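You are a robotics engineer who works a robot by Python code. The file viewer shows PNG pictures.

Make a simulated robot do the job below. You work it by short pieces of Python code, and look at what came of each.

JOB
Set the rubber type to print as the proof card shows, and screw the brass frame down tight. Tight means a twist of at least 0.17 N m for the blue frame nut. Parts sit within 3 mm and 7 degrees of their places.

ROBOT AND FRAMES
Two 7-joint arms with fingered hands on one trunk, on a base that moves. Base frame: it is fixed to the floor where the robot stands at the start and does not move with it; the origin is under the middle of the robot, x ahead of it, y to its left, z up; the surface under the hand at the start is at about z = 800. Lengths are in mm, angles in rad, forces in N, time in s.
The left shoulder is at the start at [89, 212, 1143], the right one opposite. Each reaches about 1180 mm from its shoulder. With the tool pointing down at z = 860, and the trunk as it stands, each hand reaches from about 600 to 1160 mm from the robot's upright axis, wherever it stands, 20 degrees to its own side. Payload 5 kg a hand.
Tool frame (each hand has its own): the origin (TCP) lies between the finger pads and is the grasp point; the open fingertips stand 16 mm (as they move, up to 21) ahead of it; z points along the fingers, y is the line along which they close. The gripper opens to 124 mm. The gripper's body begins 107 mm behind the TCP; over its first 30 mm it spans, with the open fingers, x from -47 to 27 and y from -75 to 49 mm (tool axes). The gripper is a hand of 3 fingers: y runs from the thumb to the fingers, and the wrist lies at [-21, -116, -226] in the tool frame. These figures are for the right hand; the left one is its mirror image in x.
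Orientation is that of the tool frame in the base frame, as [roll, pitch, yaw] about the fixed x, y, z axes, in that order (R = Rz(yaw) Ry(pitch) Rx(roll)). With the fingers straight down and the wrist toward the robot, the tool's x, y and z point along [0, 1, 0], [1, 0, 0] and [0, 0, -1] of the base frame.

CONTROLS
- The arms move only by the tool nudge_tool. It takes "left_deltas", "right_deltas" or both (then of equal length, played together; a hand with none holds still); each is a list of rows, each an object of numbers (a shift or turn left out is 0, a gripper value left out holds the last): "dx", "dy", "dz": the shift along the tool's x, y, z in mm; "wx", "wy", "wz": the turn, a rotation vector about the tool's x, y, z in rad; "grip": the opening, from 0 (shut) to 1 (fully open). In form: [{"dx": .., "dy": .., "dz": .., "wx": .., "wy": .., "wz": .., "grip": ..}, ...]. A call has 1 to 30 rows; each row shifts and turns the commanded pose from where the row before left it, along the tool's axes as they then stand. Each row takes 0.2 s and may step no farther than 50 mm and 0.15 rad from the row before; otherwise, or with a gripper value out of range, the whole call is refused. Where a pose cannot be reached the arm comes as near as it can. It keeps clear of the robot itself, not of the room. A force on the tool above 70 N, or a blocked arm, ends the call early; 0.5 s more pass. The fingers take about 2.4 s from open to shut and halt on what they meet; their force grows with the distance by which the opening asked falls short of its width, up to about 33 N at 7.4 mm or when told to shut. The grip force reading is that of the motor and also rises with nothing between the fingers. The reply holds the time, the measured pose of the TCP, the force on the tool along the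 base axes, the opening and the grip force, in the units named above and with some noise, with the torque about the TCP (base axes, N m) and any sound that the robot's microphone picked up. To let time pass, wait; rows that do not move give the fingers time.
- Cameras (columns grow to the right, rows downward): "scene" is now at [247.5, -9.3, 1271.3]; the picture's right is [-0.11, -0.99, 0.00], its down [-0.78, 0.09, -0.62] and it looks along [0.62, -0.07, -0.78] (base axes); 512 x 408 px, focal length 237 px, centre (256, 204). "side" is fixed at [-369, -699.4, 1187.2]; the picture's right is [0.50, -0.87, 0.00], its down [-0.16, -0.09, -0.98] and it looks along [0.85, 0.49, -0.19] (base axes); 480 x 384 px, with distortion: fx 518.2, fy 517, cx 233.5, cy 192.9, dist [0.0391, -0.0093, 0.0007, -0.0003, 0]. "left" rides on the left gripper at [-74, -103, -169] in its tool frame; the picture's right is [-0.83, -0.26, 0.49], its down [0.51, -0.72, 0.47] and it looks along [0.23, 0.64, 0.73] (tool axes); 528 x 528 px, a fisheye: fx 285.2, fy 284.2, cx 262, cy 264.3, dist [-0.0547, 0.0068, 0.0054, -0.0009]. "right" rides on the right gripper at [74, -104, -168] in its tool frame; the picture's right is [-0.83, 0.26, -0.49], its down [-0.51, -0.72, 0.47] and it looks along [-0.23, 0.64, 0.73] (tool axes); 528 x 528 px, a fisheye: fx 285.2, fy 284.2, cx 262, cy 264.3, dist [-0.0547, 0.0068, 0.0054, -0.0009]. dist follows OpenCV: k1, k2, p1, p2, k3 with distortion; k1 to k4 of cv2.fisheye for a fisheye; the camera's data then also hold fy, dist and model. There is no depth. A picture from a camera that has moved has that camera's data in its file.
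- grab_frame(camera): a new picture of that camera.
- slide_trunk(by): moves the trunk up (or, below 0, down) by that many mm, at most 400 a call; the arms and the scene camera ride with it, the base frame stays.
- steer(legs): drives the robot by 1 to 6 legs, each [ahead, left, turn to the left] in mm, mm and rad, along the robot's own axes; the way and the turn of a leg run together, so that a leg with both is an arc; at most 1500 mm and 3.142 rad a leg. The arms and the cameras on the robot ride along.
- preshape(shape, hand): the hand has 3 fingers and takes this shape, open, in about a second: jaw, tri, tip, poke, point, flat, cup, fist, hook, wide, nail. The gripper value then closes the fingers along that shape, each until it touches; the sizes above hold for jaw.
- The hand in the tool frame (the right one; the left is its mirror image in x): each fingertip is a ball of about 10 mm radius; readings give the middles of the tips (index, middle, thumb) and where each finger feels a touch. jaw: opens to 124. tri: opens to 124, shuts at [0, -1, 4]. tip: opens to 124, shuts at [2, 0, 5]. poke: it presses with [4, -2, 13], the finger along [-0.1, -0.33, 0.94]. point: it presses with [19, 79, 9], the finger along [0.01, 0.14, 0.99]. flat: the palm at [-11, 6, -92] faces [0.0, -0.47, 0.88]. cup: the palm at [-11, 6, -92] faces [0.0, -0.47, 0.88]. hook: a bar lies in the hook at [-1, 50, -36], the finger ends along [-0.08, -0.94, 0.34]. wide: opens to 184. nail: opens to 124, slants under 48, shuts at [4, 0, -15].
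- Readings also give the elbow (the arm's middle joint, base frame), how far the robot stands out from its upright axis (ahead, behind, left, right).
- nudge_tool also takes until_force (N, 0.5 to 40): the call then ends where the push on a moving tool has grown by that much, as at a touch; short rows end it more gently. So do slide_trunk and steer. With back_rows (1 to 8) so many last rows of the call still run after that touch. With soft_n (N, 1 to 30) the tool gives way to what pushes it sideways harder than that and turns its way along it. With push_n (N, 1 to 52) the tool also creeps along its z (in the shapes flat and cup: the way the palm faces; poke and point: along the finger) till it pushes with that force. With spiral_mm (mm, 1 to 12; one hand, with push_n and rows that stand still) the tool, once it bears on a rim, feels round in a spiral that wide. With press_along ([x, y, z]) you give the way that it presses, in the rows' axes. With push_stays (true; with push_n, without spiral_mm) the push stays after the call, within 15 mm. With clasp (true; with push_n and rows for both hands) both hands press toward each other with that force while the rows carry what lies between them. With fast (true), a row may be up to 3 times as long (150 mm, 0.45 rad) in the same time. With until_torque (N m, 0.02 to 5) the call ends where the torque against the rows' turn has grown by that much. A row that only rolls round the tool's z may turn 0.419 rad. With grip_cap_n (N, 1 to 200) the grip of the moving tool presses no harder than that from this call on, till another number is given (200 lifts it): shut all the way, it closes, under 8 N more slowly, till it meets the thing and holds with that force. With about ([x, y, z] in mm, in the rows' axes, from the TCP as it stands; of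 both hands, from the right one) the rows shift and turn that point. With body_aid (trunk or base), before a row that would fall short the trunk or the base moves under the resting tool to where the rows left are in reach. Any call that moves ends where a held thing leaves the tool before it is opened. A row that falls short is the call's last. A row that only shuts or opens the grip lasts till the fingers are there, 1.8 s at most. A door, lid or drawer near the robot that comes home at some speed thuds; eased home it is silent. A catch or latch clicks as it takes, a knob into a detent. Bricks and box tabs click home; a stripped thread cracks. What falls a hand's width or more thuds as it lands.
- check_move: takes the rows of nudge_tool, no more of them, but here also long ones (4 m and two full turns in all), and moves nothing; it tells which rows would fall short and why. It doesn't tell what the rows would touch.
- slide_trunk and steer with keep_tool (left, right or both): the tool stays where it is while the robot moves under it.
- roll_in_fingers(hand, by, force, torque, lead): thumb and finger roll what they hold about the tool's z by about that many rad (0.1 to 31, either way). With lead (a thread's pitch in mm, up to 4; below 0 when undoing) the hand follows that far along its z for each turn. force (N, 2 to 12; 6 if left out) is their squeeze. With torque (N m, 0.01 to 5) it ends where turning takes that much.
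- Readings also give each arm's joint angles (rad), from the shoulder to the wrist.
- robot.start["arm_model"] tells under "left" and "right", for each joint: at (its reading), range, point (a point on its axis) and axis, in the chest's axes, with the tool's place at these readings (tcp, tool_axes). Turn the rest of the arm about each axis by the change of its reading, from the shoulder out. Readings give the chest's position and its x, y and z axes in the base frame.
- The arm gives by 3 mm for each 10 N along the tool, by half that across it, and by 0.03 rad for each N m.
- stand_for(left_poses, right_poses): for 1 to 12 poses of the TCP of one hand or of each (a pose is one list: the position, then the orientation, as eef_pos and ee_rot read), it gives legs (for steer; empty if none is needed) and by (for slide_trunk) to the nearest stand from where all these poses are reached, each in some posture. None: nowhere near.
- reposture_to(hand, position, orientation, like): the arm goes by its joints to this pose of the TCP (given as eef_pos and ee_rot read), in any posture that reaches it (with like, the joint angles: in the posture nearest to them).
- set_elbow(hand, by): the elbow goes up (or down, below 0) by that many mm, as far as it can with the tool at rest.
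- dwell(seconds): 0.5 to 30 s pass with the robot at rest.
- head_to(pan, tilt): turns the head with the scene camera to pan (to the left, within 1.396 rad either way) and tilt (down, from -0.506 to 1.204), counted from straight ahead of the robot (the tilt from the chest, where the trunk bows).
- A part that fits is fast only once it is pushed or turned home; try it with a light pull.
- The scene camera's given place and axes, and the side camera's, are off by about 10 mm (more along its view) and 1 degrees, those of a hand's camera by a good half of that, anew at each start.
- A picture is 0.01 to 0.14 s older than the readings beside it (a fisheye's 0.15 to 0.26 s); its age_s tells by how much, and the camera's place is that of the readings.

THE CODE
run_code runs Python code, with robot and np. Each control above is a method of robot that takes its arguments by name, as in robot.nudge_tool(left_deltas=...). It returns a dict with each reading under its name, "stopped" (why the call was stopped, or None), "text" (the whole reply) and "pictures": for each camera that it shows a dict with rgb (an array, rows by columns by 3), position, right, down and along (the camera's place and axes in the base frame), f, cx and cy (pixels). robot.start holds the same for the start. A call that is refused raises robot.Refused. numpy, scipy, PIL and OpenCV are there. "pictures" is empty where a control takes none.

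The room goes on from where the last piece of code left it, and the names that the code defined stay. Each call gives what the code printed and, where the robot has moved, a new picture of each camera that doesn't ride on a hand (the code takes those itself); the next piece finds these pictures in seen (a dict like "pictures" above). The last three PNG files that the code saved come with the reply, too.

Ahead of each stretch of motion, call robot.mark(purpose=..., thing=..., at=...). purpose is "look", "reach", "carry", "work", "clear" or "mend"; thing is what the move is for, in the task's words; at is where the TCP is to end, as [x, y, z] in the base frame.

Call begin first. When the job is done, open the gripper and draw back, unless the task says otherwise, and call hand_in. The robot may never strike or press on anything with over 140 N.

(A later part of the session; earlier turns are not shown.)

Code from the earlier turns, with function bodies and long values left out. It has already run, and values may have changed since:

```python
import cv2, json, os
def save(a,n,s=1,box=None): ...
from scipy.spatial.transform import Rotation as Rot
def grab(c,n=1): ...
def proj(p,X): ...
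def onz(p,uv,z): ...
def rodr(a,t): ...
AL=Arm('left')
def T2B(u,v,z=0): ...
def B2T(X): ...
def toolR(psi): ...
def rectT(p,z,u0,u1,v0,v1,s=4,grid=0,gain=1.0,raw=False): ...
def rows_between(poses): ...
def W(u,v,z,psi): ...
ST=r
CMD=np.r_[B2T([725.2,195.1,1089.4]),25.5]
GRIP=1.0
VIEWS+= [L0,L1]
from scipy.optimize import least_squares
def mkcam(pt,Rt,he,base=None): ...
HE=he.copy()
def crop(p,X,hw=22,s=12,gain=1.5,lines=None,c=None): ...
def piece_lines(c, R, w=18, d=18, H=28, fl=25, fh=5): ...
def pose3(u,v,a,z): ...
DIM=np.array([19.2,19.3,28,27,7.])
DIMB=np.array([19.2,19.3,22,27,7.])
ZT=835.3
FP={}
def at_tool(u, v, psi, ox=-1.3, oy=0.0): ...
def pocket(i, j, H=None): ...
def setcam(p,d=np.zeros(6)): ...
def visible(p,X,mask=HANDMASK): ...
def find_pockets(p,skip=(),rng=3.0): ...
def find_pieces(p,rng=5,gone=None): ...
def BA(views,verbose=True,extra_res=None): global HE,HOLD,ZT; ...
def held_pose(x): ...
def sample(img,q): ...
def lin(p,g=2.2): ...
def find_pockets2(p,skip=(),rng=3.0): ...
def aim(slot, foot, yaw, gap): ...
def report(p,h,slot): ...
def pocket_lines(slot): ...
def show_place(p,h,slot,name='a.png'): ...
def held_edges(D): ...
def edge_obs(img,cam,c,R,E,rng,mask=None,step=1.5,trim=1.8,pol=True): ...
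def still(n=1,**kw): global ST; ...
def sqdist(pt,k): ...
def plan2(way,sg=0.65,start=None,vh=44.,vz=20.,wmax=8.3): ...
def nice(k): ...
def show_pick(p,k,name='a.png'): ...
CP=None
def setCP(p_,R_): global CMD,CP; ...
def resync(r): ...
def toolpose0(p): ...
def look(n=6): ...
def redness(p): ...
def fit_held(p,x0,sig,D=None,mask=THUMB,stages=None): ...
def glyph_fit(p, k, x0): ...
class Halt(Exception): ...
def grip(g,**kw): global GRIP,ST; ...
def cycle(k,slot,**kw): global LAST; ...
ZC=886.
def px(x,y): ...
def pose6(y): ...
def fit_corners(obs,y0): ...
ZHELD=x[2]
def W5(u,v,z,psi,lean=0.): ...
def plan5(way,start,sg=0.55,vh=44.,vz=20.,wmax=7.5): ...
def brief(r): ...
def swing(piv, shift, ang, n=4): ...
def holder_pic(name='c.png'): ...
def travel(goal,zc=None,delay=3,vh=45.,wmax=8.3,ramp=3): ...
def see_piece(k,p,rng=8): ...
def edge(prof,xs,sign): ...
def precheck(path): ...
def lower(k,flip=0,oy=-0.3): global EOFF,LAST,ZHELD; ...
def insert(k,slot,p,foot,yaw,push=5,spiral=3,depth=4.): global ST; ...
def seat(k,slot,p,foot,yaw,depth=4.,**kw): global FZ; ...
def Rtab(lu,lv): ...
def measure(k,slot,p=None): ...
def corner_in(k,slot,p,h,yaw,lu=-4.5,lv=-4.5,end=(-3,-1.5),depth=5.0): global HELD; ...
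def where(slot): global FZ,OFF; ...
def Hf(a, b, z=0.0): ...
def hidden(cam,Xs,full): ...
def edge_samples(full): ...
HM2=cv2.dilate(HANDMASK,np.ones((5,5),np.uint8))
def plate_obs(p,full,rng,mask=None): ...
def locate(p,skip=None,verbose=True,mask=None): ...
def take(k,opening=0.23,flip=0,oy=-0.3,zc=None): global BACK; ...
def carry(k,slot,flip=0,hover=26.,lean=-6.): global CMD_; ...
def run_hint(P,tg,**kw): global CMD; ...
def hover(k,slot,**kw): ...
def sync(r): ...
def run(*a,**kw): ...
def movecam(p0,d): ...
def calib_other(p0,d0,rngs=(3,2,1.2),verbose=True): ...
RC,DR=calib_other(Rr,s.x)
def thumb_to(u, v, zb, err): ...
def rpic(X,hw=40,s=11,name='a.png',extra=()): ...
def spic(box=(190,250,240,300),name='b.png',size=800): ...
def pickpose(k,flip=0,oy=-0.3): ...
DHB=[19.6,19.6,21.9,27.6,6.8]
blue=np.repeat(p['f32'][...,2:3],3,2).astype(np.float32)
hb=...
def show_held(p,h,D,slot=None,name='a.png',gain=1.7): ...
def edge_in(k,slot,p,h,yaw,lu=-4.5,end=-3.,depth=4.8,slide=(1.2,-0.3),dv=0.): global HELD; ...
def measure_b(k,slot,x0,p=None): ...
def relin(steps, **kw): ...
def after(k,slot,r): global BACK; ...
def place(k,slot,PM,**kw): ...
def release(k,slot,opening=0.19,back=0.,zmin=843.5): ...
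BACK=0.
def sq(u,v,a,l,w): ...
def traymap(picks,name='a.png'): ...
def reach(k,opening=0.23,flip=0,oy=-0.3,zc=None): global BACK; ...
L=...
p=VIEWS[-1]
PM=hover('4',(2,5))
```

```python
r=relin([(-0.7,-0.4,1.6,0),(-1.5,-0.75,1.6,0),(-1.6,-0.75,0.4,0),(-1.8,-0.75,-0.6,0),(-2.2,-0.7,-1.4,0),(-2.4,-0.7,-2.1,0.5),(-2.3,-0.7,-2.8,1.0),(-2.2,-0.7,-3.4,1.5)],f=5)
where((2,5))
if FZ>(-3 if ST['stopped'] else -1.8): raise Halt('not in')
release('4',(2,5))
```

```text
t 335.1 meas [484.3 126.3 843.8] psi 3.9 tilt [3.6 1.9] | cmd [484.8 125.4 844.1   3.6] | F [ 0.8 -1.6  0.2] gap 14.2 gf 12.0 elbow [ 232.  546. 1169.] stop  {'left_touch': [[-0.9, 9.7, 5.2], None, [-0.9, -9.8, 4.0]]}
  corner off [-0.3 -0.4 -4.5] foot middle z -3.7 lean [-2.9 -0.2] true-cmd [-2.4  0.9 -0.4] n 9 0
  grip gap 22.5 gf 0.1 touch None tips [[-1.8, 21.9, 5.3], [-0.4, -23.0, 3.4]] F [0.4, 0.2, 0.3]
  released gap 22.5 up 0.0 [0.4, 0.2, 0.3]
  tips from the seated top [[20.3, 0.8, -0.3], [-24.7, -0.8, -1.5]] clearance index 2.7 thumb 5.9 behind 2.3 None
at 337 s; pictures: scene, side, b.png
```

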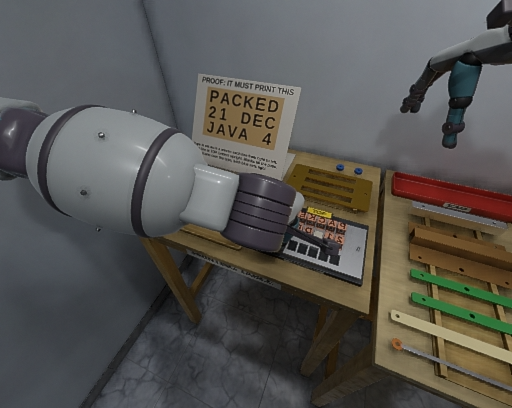

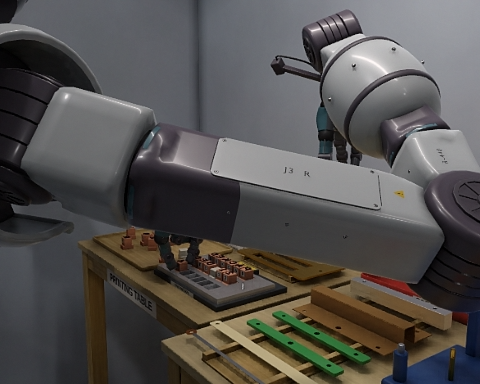

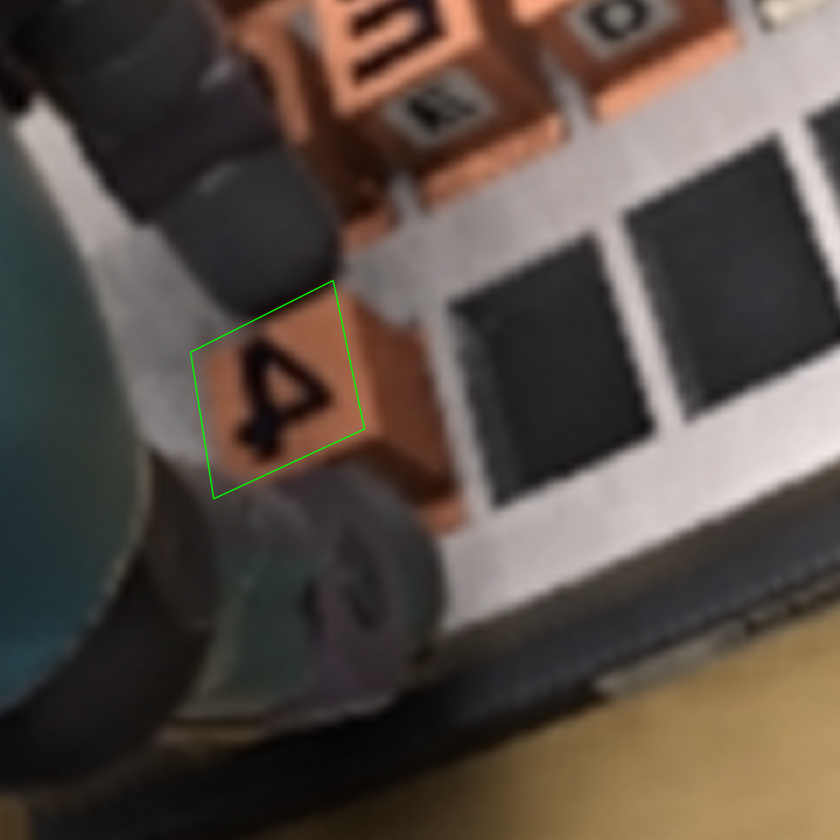

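```python
def pickpose(k,flip=0,oy=-0.3):
    u,v,a=FP[k]; psi=a+3.5+flip
    z=ZT+1.2-(5.8 if k[0]=='b' else 0)
    return np.r_[at_tool(u,v,psi,-1.5,oy),z,psi]
for flip in (180,0):
    t=pickpose('b1',flip); up=t.copy(); up[2]=ZT+26; path=travel(up,ZC-6,2); path=np.vstack([path,t])
    rows=rows_between([CP]+[W(*w) for w in path[2::2]]+[W(*path[-1])]); r=robot.check_move(left_deltas=rows); print(flip,len(path),r['text'][:400])
print(ST['left_joint angles'],[l for l in ST['text'].split('\n') if 'allow' in l]); print([m for m in dir(AL) if not m.startswith('_')])
```

```text
180 17 every row is in reach
left fingertips at the last pose, as now bent (base frame): [[613.0, -9.0, 822.0], [586.0, -21.0, 888.0], [584.0, -43.0, 823.0]]
0 21 every row is in reach
left fingertips at the last pose, as now bent (base frame): [[585.0, -43.0, 822.0], [612.0, -31.0, 888.0], [614.0, -9.0, 823.0]]
[2.239, 0.501, -1.864, 2.314, 0.721, -1.328, 1.613] ["left joints allow a turn about the tool's z of: [1.047, -1.396]"]
['R', 'at', 'ax', 'fk', 'ik', 'margin', 'pt', 'rng', 'tcp']
at 337 s; pictures: scene, side
```

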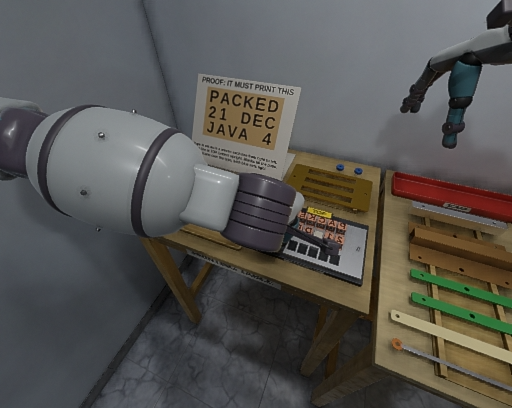

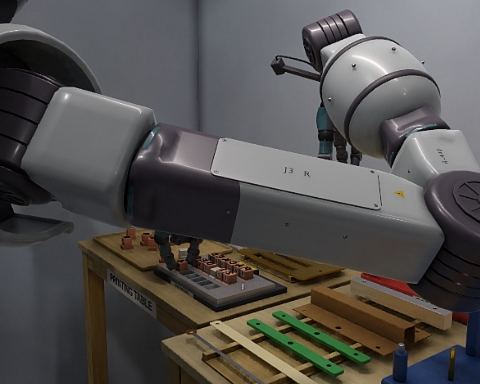

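```python
BACK=0.
reach('b1',flip=180); lower('b1',180)
p=look(10); locate(p)
blue=np.repeat(p['f32'][...,2:3],3,2).astype(np.float32)
hb=fit_held(p,[-1.5,0.3,ZHELD,0,0,3.5],np.array([2,1,0.7,1.5,1.5,2.5]),D=DHB,stages=[(blue,3.,True),(blue,1.5,True),(blue,1.,True)])
print(hb['x'].round(2),hb['foot'].round(2),hb['n'],hb['med']); show_held(p,hb,DHB,gain=2); holder_pic()
```

```text
t 340.2 meas [550.8 235.9 857. ] psi 77.7 tilt [-0.1 -0.2] | cmd [551.7 234.8 857.3  77.7] | F [0.7 0.4 0. ] gap 25.7 gf 0.1 elbow [ 285.  485. 1220.] stop  {}
  joints [2.353, 0.332, -1.916, 1.927, 1.264, -1.759, 2.487] margin 0.25 [[-1.7, 22.5, 6.4], [0.2, -25.0, 4.0]]
  camera ok true-cmd [-3.7 -0.1 -0.1]
t 343.2 meas [552.1 235.7 826.6] psi 77.9 tilt [-0.2 -0.2] | cmd [554.6 235.  826.7  77.7] | F [-1.3 -0.1  0.5] gap 14.9 gf 11.9 elbow [ 292.  481. 1205.] stop  {'left_touch': [[-3.5, 12.1, 8.1], None, [6.5, -23.0, 14.9]]}
Traceback (most recent call last):
  File "code110", line 2, in <module>
    reach('b1',flip=180); lower('b1',180)
                          ~~~~~^^^^^^^^^^
  File "code65", line 32, in lower
    if r['stopped'] or not tc or tc[0] is None or tc[2] is None or not 17.5<tc[0][1]-tc[2][1]<22.7: raise Halt('bad grip')
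                                                                                                    ^^^^^^^^^^^^^^^^^^^^^^
Halt: bad grip
at 343 s; pictures: scene, side, d.png
```

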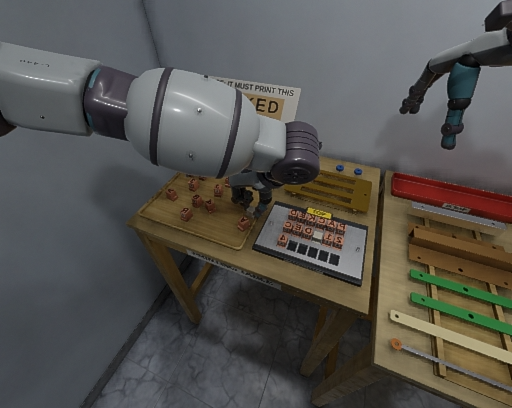

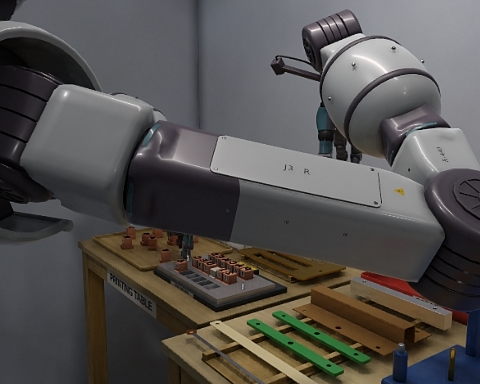

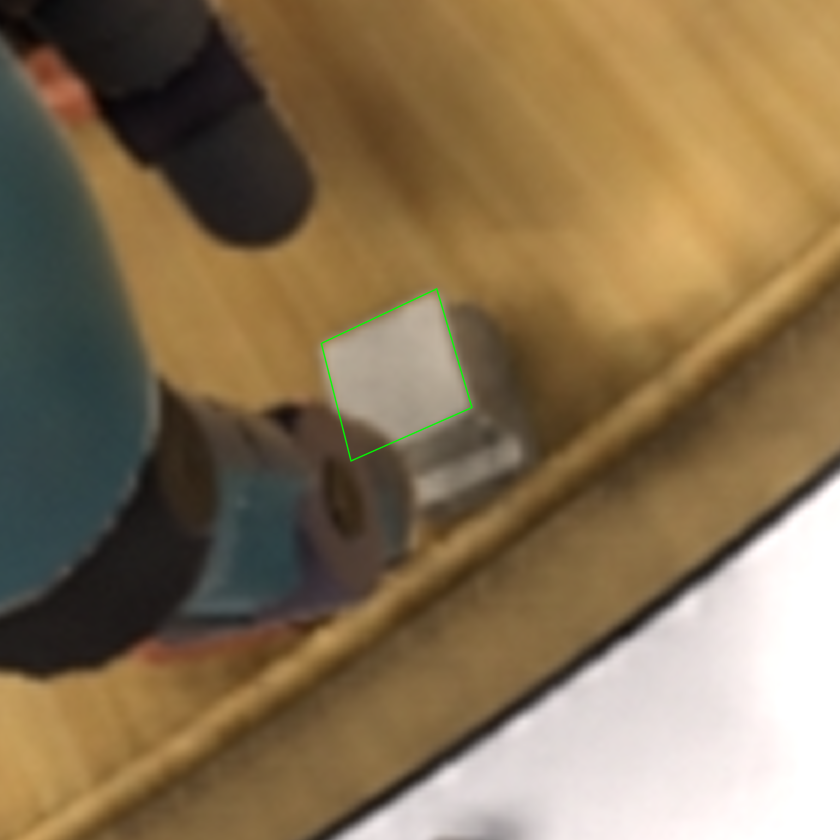

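```python
print(ST['left_fingertips'],ST['left_touch'],ST['left_contact_force'])
p=look(10); locate(p)
L=piece_lines(*pose3(*FP['b1'],ZT-6),*DIMB)[:1]
save(np.hstack([crop(p,None,50,8,1.7,L,c=(275,335)),crop(p,None,130,800/260,1.7,piece_lines(*pose3(*FP['A3'],ZT),*DIM)[:1],c=(300,335))[:800,:800]]),'a.png'); spic((165,230,215,280),'c.png')
R_=movecam(grab('right',8),DR); save(crop(R_,T2B(553,234,815),35,12,1.5,L),'b.png')
print(p['obs'].keys(),ST['left_touch'])
```

```text
[[-2.4, 16.2, 5.0], [13.4, -3.0, -68.0], [-1.1, -21.3, 4.7]] [[-3.5, 12.1, 8.1], None, [6.5, -23.0, 14.9]] [-1.2, 0.5, 0.5]
located by 51 edge points 0 pieces: true-cmd [-4.53 -0.87 -1.22  0.06] meas-cmd [-2.5  0.7 -0.1] q 0.14
dict_keys([]) [[-3.5, 12.1, 8.1], None, [6.5, -23.0, 14.9]]
at 343 s; pictures: a.png, c.png, b.png
```

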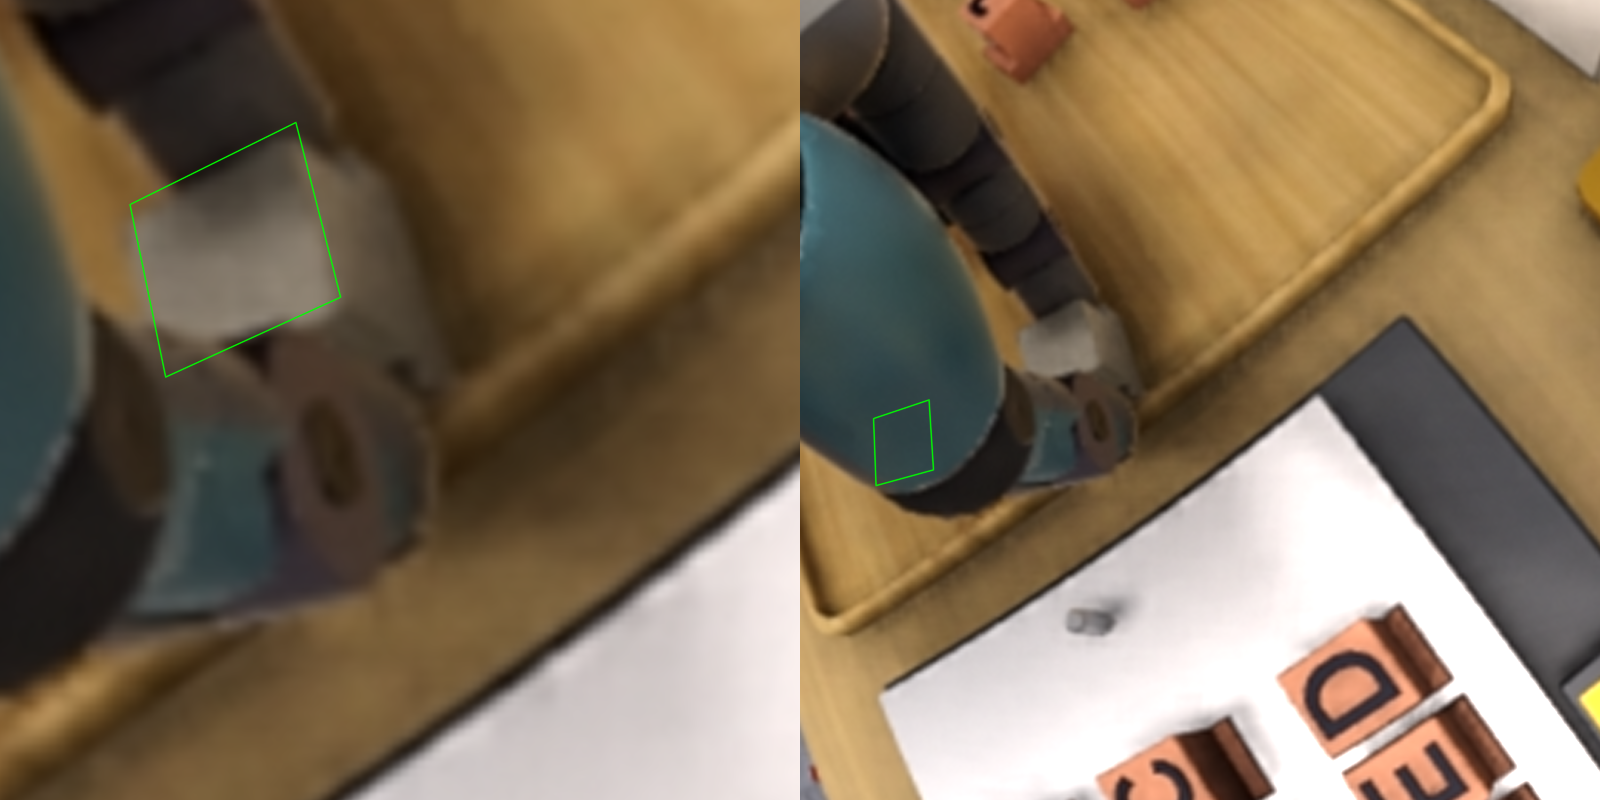

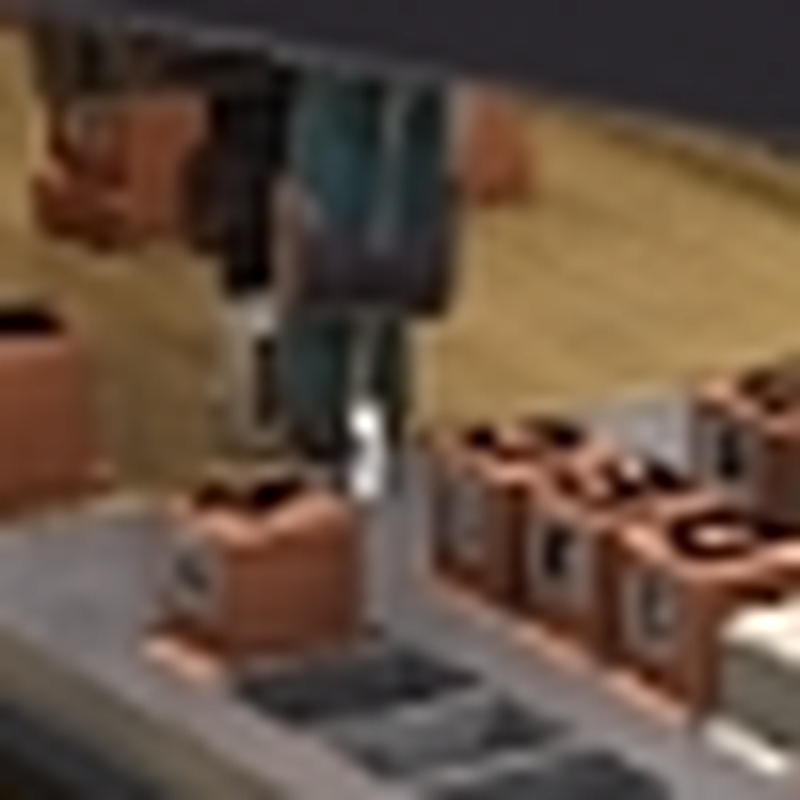

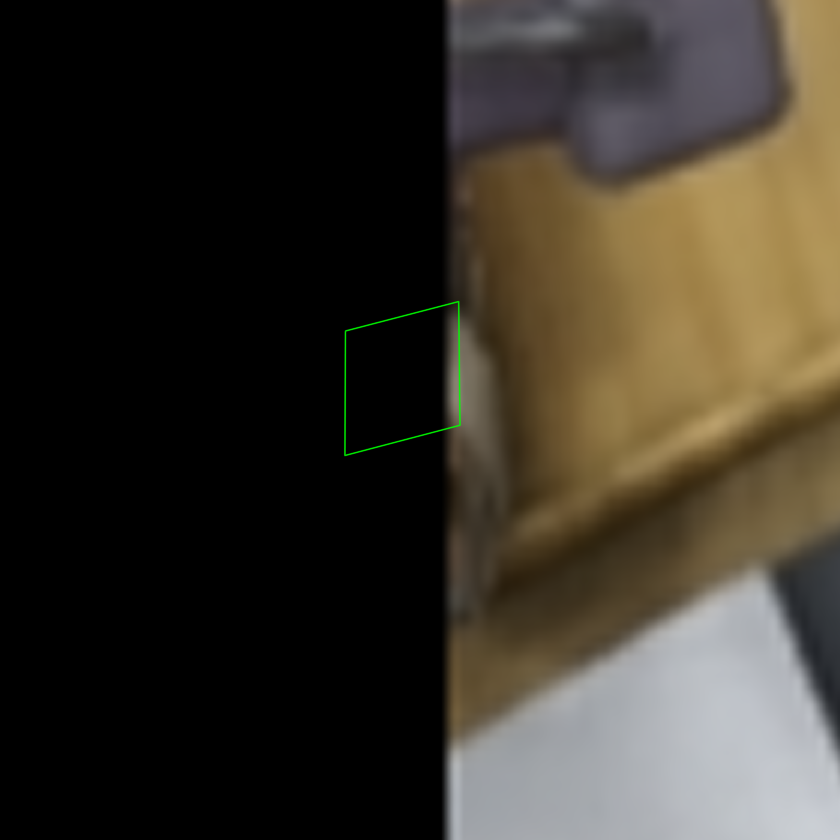

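```python
blue=np.repeat(p['f32'][...,2:3],3,2).astype(np.float32)
hb=fit_held(p,[-1.5,-1.5,0,0,0,3.5],np.array([2,2,1,4,2,3]),D=DHB,stages=[(blue,3.,True),(blue,1.5,True),(blue,1.,True)])
print(hb['x'].round(2),hb['foot'].round(2),hb['n'],hb['med']); show_held(p,hb,DHB,gain=2.2)
pt,Rt=p['tool']; c,R=held_pose(hb['x']); print('top',B2T(pt+Rt@c),FP['b1'],'tcp',B2T(pt),'touch',B2T(pt+Rt@np.array(ST['left_touch'][2])),'thumb',B2T(pt+Rt@np.array(ST['left_fingertips'][2])))
print([(i,np.round(B2T(v['position'])).tolist()) for i,v in enumerate(VIEWS)][-22:])
```

```text
[-2.28 -0.86 -0.04  0.46 -0.57  1.09] [-2.5  -1.03 21.86] 41 0.12487361725100958
top [552.15163504 232.7753398  825.5530701 ] [ 553.10333908  234.23266584 -105.78309796] tcp [550.10457137 234.09223617 825.51650761] touch [538.87367794 212.94803761 810.68242861] thumb [546.69081997 213.02923745 820.85964321]
[(80, [590.0, 504.0, 1026.0]), (81, [590.0, 505.0, 1001.0]), (82, [404.0, -52.0, 1031.0]), (83, [410.0, -53.0, 1000.0]), (84, [411.0, -52.0, 1004.0]), (85, [657.0, 357.0, 1029.0]), (86, [657.0, 359.0, 998.0]), (87, [401.0, -76.0, 1028.0]), (88, [406.0, -79.0, 1002.0]), (89, [406.0, -79.0, 1002.0]), (90, [405.0, -80.0, 1002.0]), (91, [410.0, -80.0, 1003.0]), (92, [410.0, -80.0, 1002.0]), (93, [552.0, 484.0, 1028.0]), (94, [552.0, 484.0, 1027.0]), (95, [551.0, 484.0, 1000.0]), (96, [358.0, 44.0, 1030.0]), (97, [367.0, 38.0, 1004.0]), (98, [369.0, 37.0, 1003.0]), (99, [369.0, 38.0, 1003.0]), (100, [600.0, 113.0, 1027.0]), (101, [603.0, 113.0, 995.0])]
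at 343 s; pictures: a.png
```

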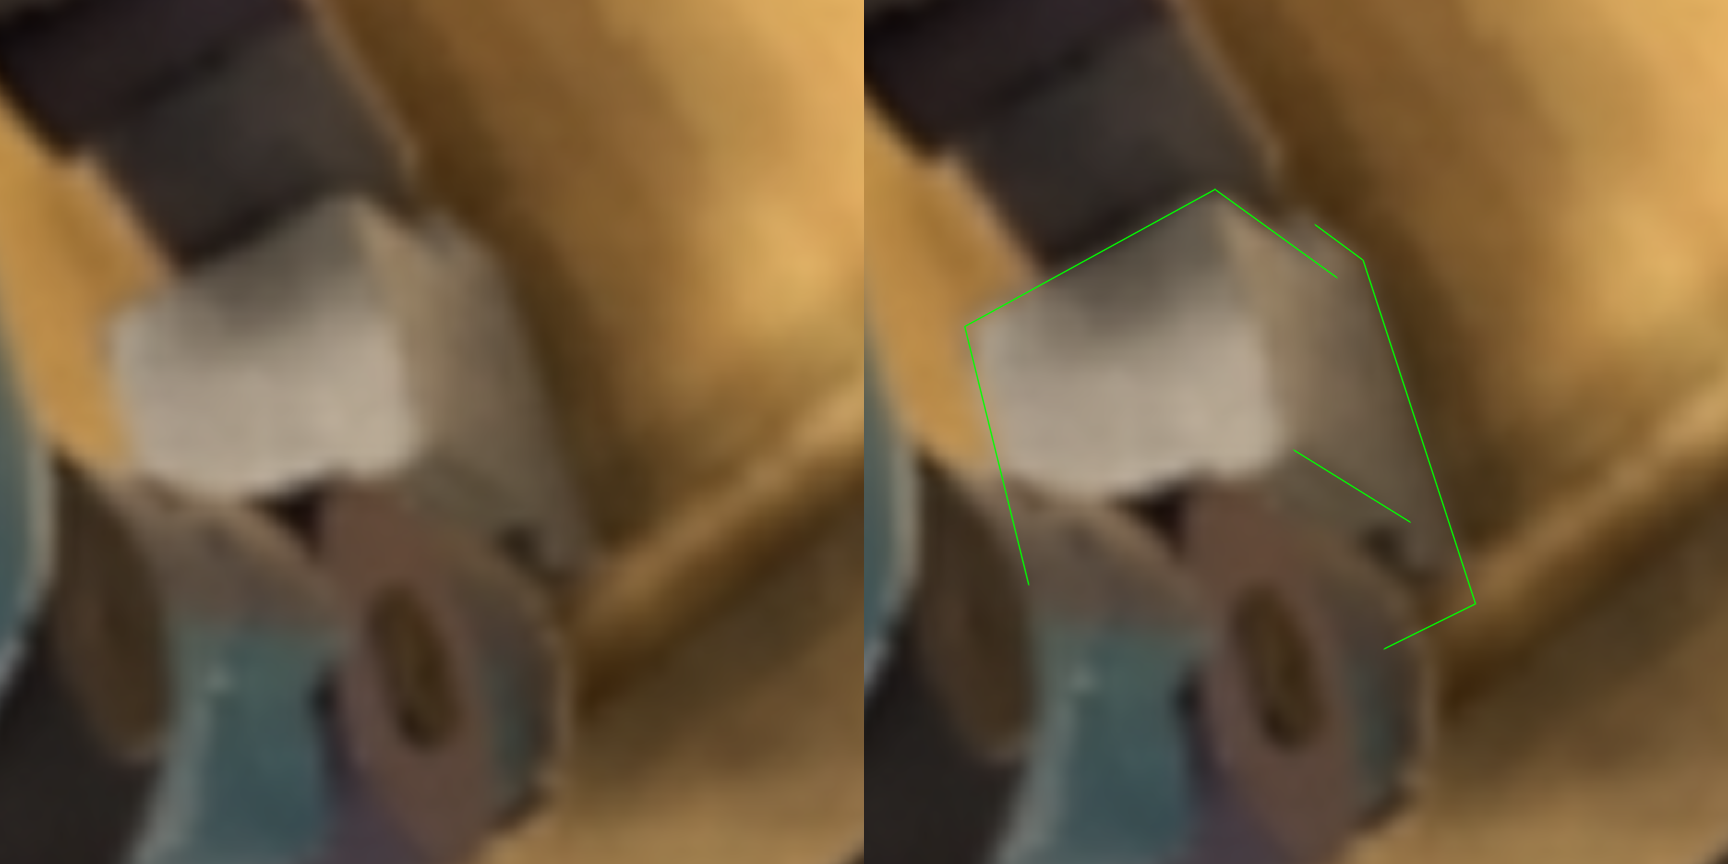

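```python
rows=[]
for z in (807,811):
    rows.append(np.hstack([rectT(VIEWS[i],z,520,600,190,260,6,10,g) for i,g in ((100,1.6),(101,1.6),(94,1.6),(96,1.6))]))
save(np.vstack(rows),'a.png')
```

```text
at 343 s; pictures: a.png
```

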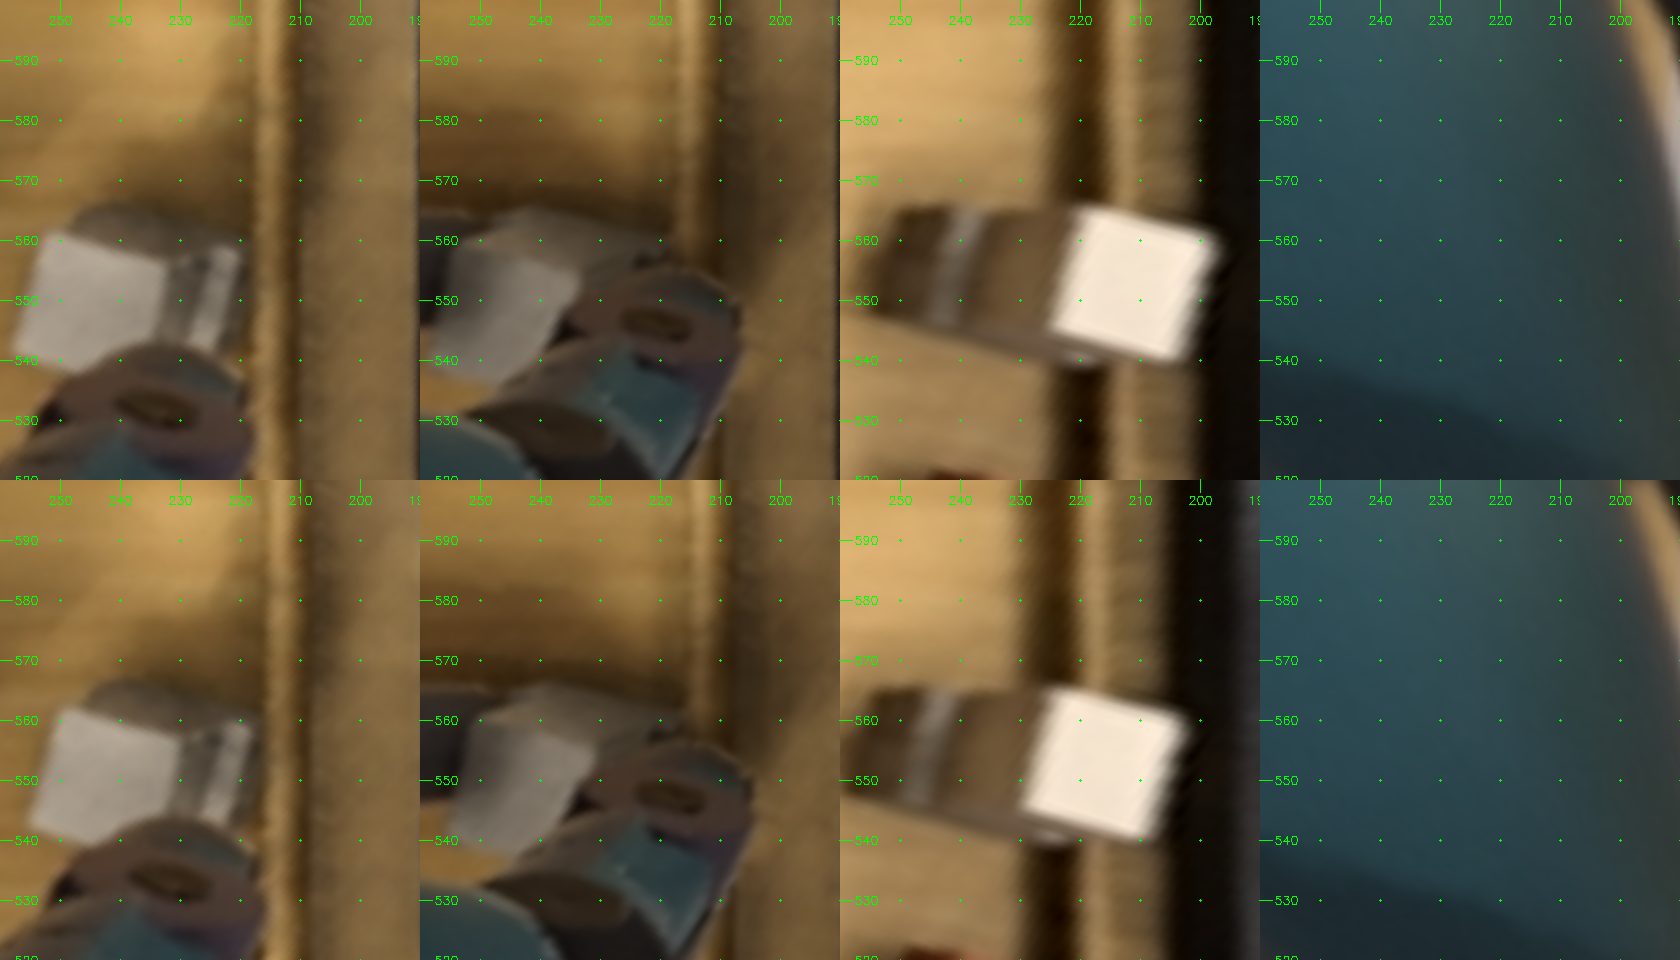

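```python
robot.mark(purpose='mend',thing=nice('b1'),at=list(CP[0]+[0,0,2.2]))
r=grip(0.19)
r=run([CP,(CP[0]+T2B(0.5,0,2.2),CP[1])])
p=locate(look(6)); pt,Rt=p['tool']; print('tcp',B2T(pt),r['left_fingertips'][::2])
blue=np.repeat(p['f32'][...,2:3],3,2).astype(np.float32)
hb=fit_held(p,[-2,-0.5,pt[2]-825.4,0,0,2],np.array([2,2,0.5,1.5,1.5,3]),D=DHB,stages=[(blue,3.,True),(blue,1.5,True),(blue,1.,True)])
print(hb['x'].round(2),hb['foot'].round(2),hb['n'],hb['med']); show_held(p,hb,DHB,gain=2.2)
```

```text
grip gap 25.6 gf 0.0 touch None tips [[-2.4, 22.3, 4.4], [-0.8, -23.1, 3.0]] F [-0.2, 0.5, -0.4]
t 345.1 meas [554.3 235.1 829. ] psi 77.7 tilt [-0.2 -0.2] | cmd [555.1 235.  828.9  77.8] | F [ 0.7 -0.1 -0.3] gap 22.9 gf 0.1 elbow [ 293.  484. 1209.] stop  {}
located by 51 edge points 0 pieces: true-cmd [-4.5  -1.07 -3.42 -0.07] meas-cmd [-0.9  0.2  0.1] q 0.18
tcp [550.64263872 233.89431799 825.51675106] [[-1.3, 20.6, 4.9], [0.4, -23.0, 3.9]]
[-1.87 -0.49  0.03  0.15 -1.16 -0.41] [-2.31 -0.55 21.93] 42 0.09385026234901177
at 345 s; pictures: scene, side, a.png
```

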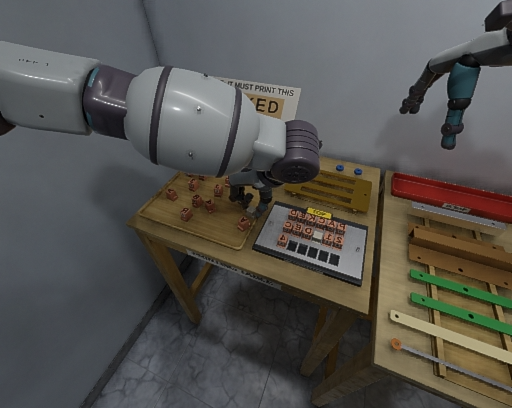

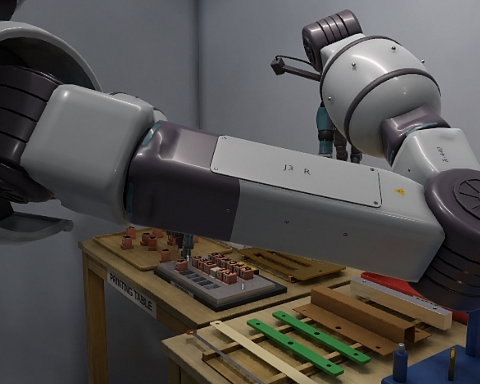

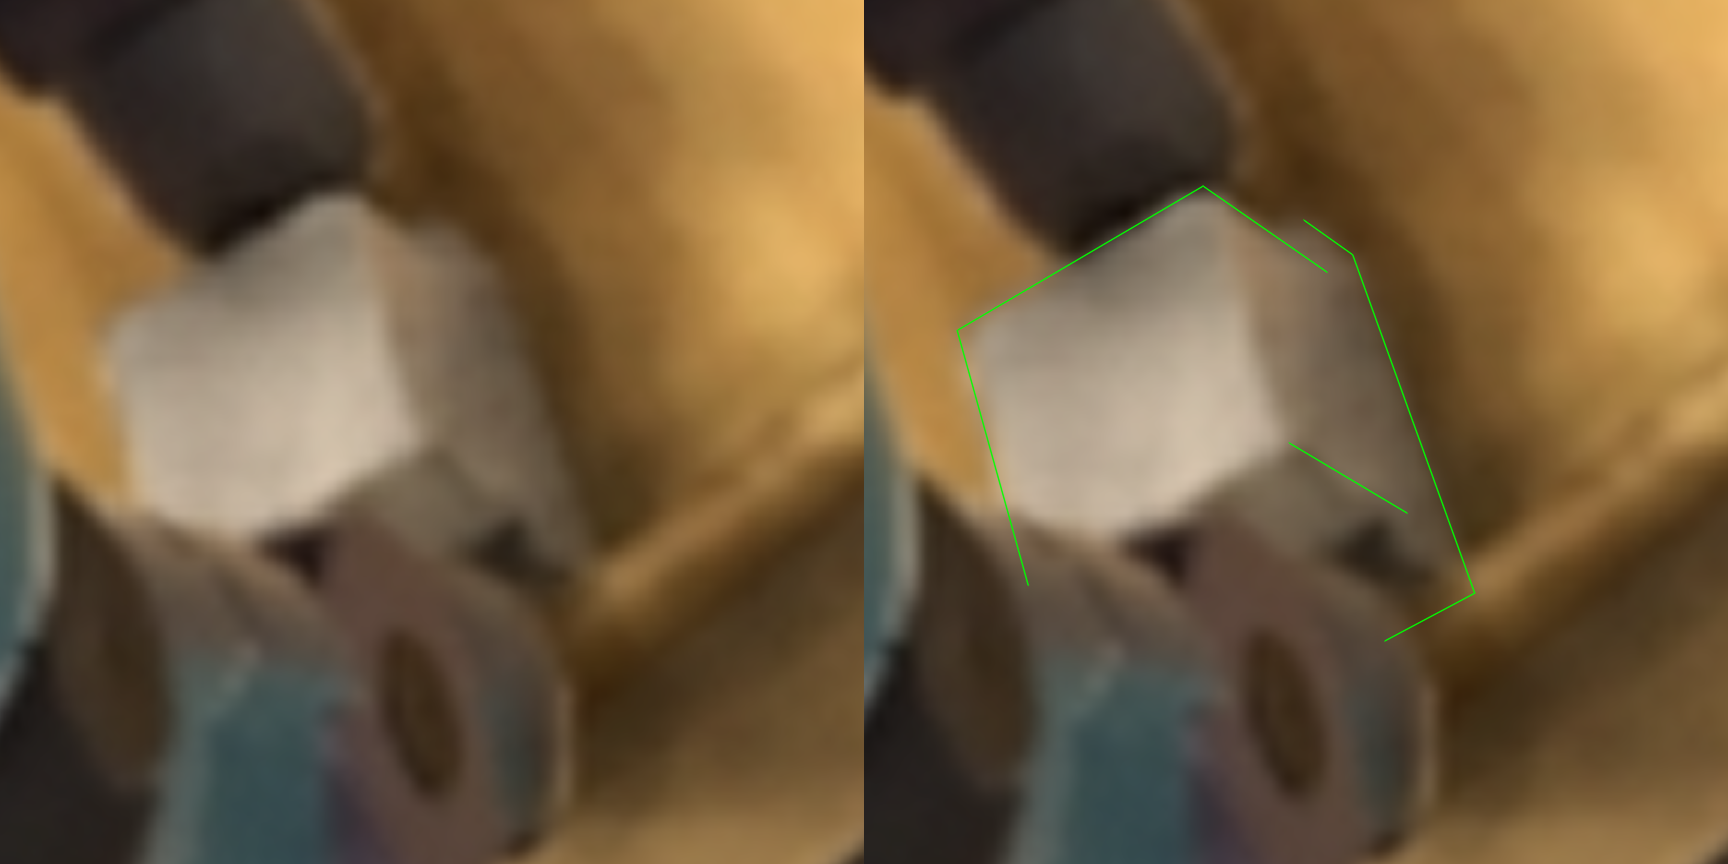

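```python
r=run([CP,(CP[0]+T2B(0,0,1.8),rodr(np.array([0,0,1.]),np.radians(3))@CP[1])])
p=locate(look(6)); pt,Rt=p['tool']; print('tcp',B2T(pt),r['left_fingertips'][::2])
blue=np.repeat(p['f32'][...,2:3],3,2).astype(np.float32)
hb=fit_held(p,[-2,-0.5,pt[2]-825.4,0,0,3],np.array([2,2,0.5,1.5,1.5,3]),D=DHB,stages=[(blue,3.,True),(blue,1.5,True),(blue,1.,True)])
print(hb['x'].round(2),hb['foot'].round(2),hb['n'],hb['med']); show_held(p,hb,DHB,gain=2.2)
```

```text
t 345.7 meas [554.3 236.6 831.1] psi 80.6 tilt [-0.3 -0.2] | cmd [555.1 235.  830.7  80.8] | F [ 0.1 -0.9 -0.3] gap 22.9 gf 0.0 elbow [ 291.  480. 1205.] stop  {}
located by 47 edge points 0 pieces: true-cmd [-4.11  0.41 -2.26 -0.91] meas-cmd [-0.8  1.6  0.4] q 0.21
tcp [551.02674976 235.37244741 828.47708722] [[-1.3, 20.6, 4.9], [0.4, -23.0, 3.9]]
[-1.47 -1.96  3.11  0.64 -1.06  1.31] [-1.88 -2.21 25.01] 39 0.15604239830185018
at 346 s; pictures: scene, side, a.png
```

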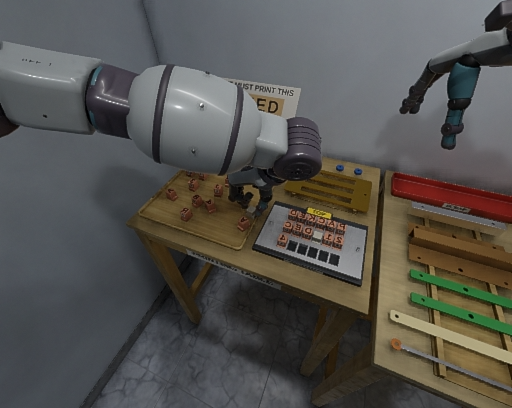

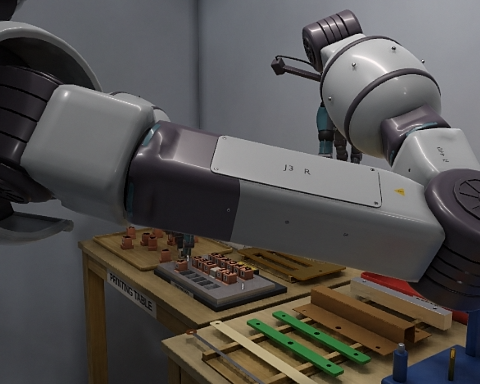

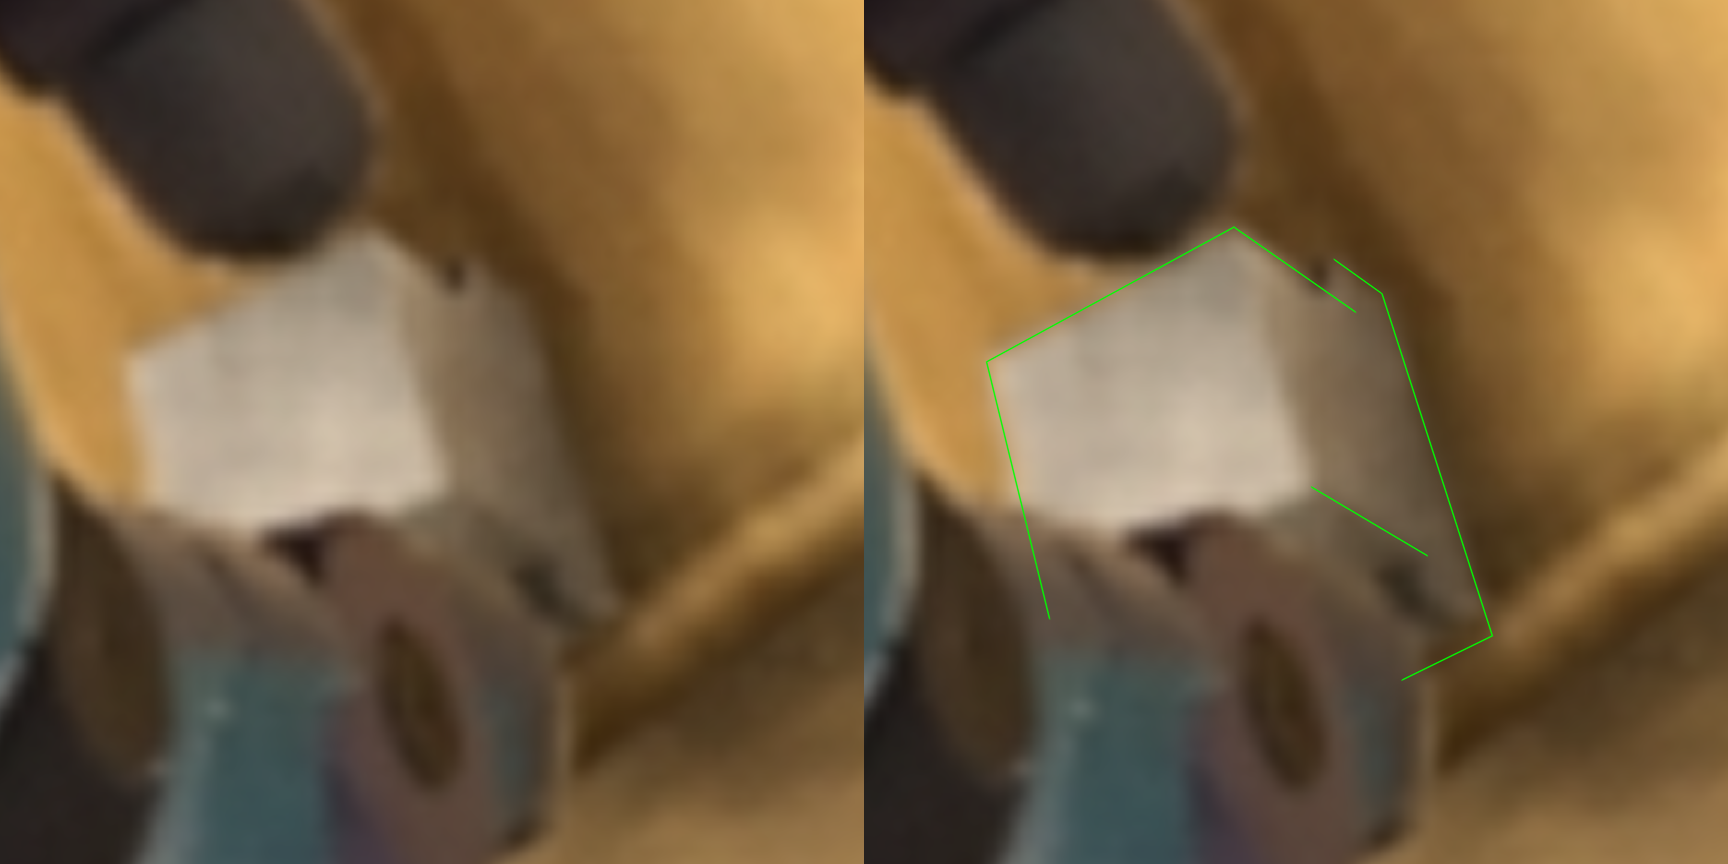

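```python
r=run([CP,(CP[0]+T2B(-0.2,-0.5,-1.8),CP[1])])
p=locate(look(6)); pt,Rt=p['tool']; print('tcp',B2T(pt),r['left_fingertips'][::2])
if not 826.4<pt[2]<827.8: raise Halt('height')
r=grip(0.,grip_cap_n=12)
p=locate(look(10)); pt,Rt=p['tool']; ZHELD=pt[2]-825.4
blue=np.repeat(p['f32'][...,2:3],3,2).astype(np.float32)
hb=fit_held(p,[-2,0.3,ZHELD,0,0,4],np.array([2,1,0.5,3,2,3]),D=DHB,stages=[(blue,3.,True),(blue,1.5,True),(blue,1.,True)])
print(hb['x'].round(2),hb['foot'].round(2),hb['n'],hb['med']); show_held(p,hb,DHB,gain=2.2)
```

```text
t 346.2 meas [553.3 233.8 828.9] psi 80.6 tilt [-0.3 -0.1] | cmd [554.9 234.5 828.9  80.6] | F [ 0.1 -0.9 -0.7] gap 22.9 gf 0.0 elbow [ 293.  480. 1203.] stop  {}
located by 48 edge points 0 pieces: true-cmd [-3.84  0.5   0.78  0.07] meas-cmd [-1.7 -0.7 -0. ] q 0.11
tcp [551.09756214 234.96233467 829.72153059] [[-1.3, 20.6, 4.9], [0.4, -23.0, 3.9]]
Traceback (most recent call last):
  File "code116", line 3, in <module>
    if not 826.4<pt[2]<827.8: raise Halt('height')
                              ^^^^^^^^^^^^^^^^^^^^
Halt: height
at 346 s; pictures: scene, side
```

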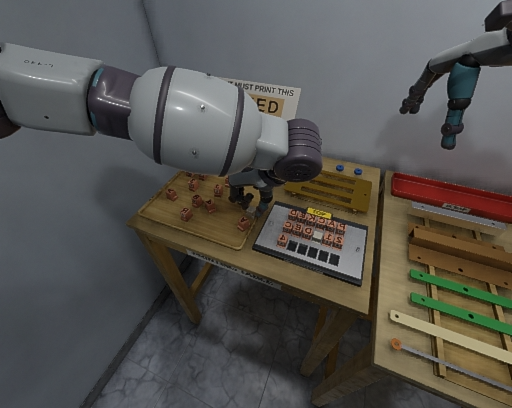

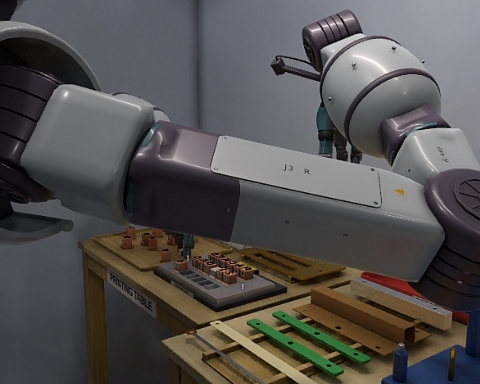

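```python
def relmove(a,b):
    ga,gb=[np.clip(cv2.cvtColor(x['f32'].astype(np.float32),cv2.COLOR_RGB2GRAY)*1.3,0,255).astype(np.uint8) for x in(a,b)]
    m=(cv2.dilate(HM2.astype(np.uint8),np.ones((15,15),np.uint8))==0).astype(np.uint8); yy,xx=np.mgrid[:528,:528]; m[np.hypot(xx-262,yy-264)>270]=0
    pa=cv2.goodFeaturesToTrack(ga,400,0.01,6,mask=m); pb,st,er=cv2.calcOpticalFlowPyrLK(ga,gb,pa,None,winSize=(13,13),maxLevel=3)
    pa=pa[st[:,0]==1,0]; pb=pb[st[:,0]==1,0]; X=[];Q=[]
    for q,q2 in zip(pa,pb):
        x=B2T(onz(a,q,825.))
        if 458<x[0]<594 and -52<x[1]<184: X.append(onz(a,q,830.)); Q.append(q2); continue
        x=B2T(onz(a,q,810.))
        if 440<x[0]<860 and -70<x[1]<520 and not(x[0]>690 and x[1]>190): X.append(onz(a,q,810.)); Q.append(q2)
    X=np.array(X); Q=np.array(Q); pt,Rt=a['tool']
    f=lambda d:(proj(mkcam(pt+d[:3],Rot.from_rotvec(d[3:]).as_matrix()@Rt,HE),X)-Q).ravel()
    s=least_squares(f,np.zeros(6),loss='soft_l1',f_scale=0.2,x_scale=[1,1,1,.004,.004,.004])
    return B2T(s.x[:3]).round(2),np.degrees(s.x[3:]).round(2),len(X),np.median(np.abs(s.fun)).round(2)
for i in (-3,-2,-1): print(relmove(VIEWS[-4],VIEWS[i]))
print(B2T(VIEWS[-4]['tool'][0]),relmove(VIEWS[-5],VIEWS[-4]),B2T(VIEWS[-5]['tool'][0]))
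```

```text
(array([ 0.4 , -0.17, -0.13]), array([ 0.  ,  0.04, -0.13]), 176, np.float64(0.07))
(array([1.26, 1.16, 3.41]), array([0.04, 0.03, 1.7 ]), 176, np.float64(0.25))
(array([1.22, 0.87, 4.67]), array([ 0.04, -0.02,  2.79]), 173, np.float64(0.32))
[550.10457137 234.09223617 825.51650761] (array([  2.33,  -0.75, -32.23]), array([-0.14,  0.25,  0.08]), 127, np.float64(0.64)) [548.03075657 234.70181309 857.23468415]
at 346 s; pictures: none, as the robot has not moved
```

```python
REF=VIEWS[-4]
robot.mark(purpose='reach',thing=nice('b1'),at=list(CP[0]-[0,0,2.6]))
r=run([CP,(CP[0]+T2B(0,-0.3,-1.5),CP[1]),(CP[0]+T2B(0,-0.5,-2.6),CP[1])])
p=locate(look(6)); pt,Rt=p['tool']; d=relmove(REF,p); print('tcp',B2T(pt),d,r['left_fingertips'][::2])
if not 0.9<d[0][2]<2.4: raise Halt('height')
r=grip(0.,grip_cap_n=12)
p=locate(look(10)); pt,Rt=p['tool']; ZHELD=pt[2]-825.4
blue=np.repeat(p['f32'][...,2:3],3,2).astype(np.float32)
hb=fit_held(p,[-2,0.3,ZHELD,0,0,4],np.array([2,1,0.5,3,2,3]),D=DHB,stages=[(blue,3.,True),(blue,1.5,True),(blue,1.,True)])
print(hb['x'].round(2),hb['foot'].round(2),hb['n'],hb['med']); show_held(p,hb,DHB,gain=2.2)
```

```text
t 346.8 meas [552.3 234.9 827. ] psi 80.6 tilt [-0.3 -0.2] | cmd [554.9 234.  826.3  80.6] | F [0.8 0.  0. ] gap 22.9 gf 0.0 elbow [ 295.  480. 1204.] stop  {}
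located by 49 edge points 0 pieces: true-cmd [-4.42 -0.13  0.45  0.07] meas-cmd [-2.7  1.   0.7] q 0.16
tcp [550.51360113 233.82762748 826.7826651 ] (array([ 0.65, -0.32,  1.67]), array([0.06, 0.03, 2.76]), 174, np.float64(0.32)) [[-1.3, 20.6, 4.9], [0.4, -23.0, 3.9]]
  grip gap 16.9 gf 12.1 touch [[-1.2, 10.5, 6.8], None, [5.8, -19.2, 11.9]] tips [[-2.9, 16.8, 4.0], [0.0, -20.1, 3.7]] F [-1.9, -1.7, 0.0]
located by 49 edge points 0 pieces: true-cmd [-4.58 -0.3  -0.69  0.21] meas-cmd [-3.   0.8  1. ] q 0.18
[-1.9  -0.26  0.35  0.59 -0.55  0.8 ] [-2.11 -0.49 22.25] 41 0.1142887149742889
at 348 s; pictures: scene, side, a.png
```

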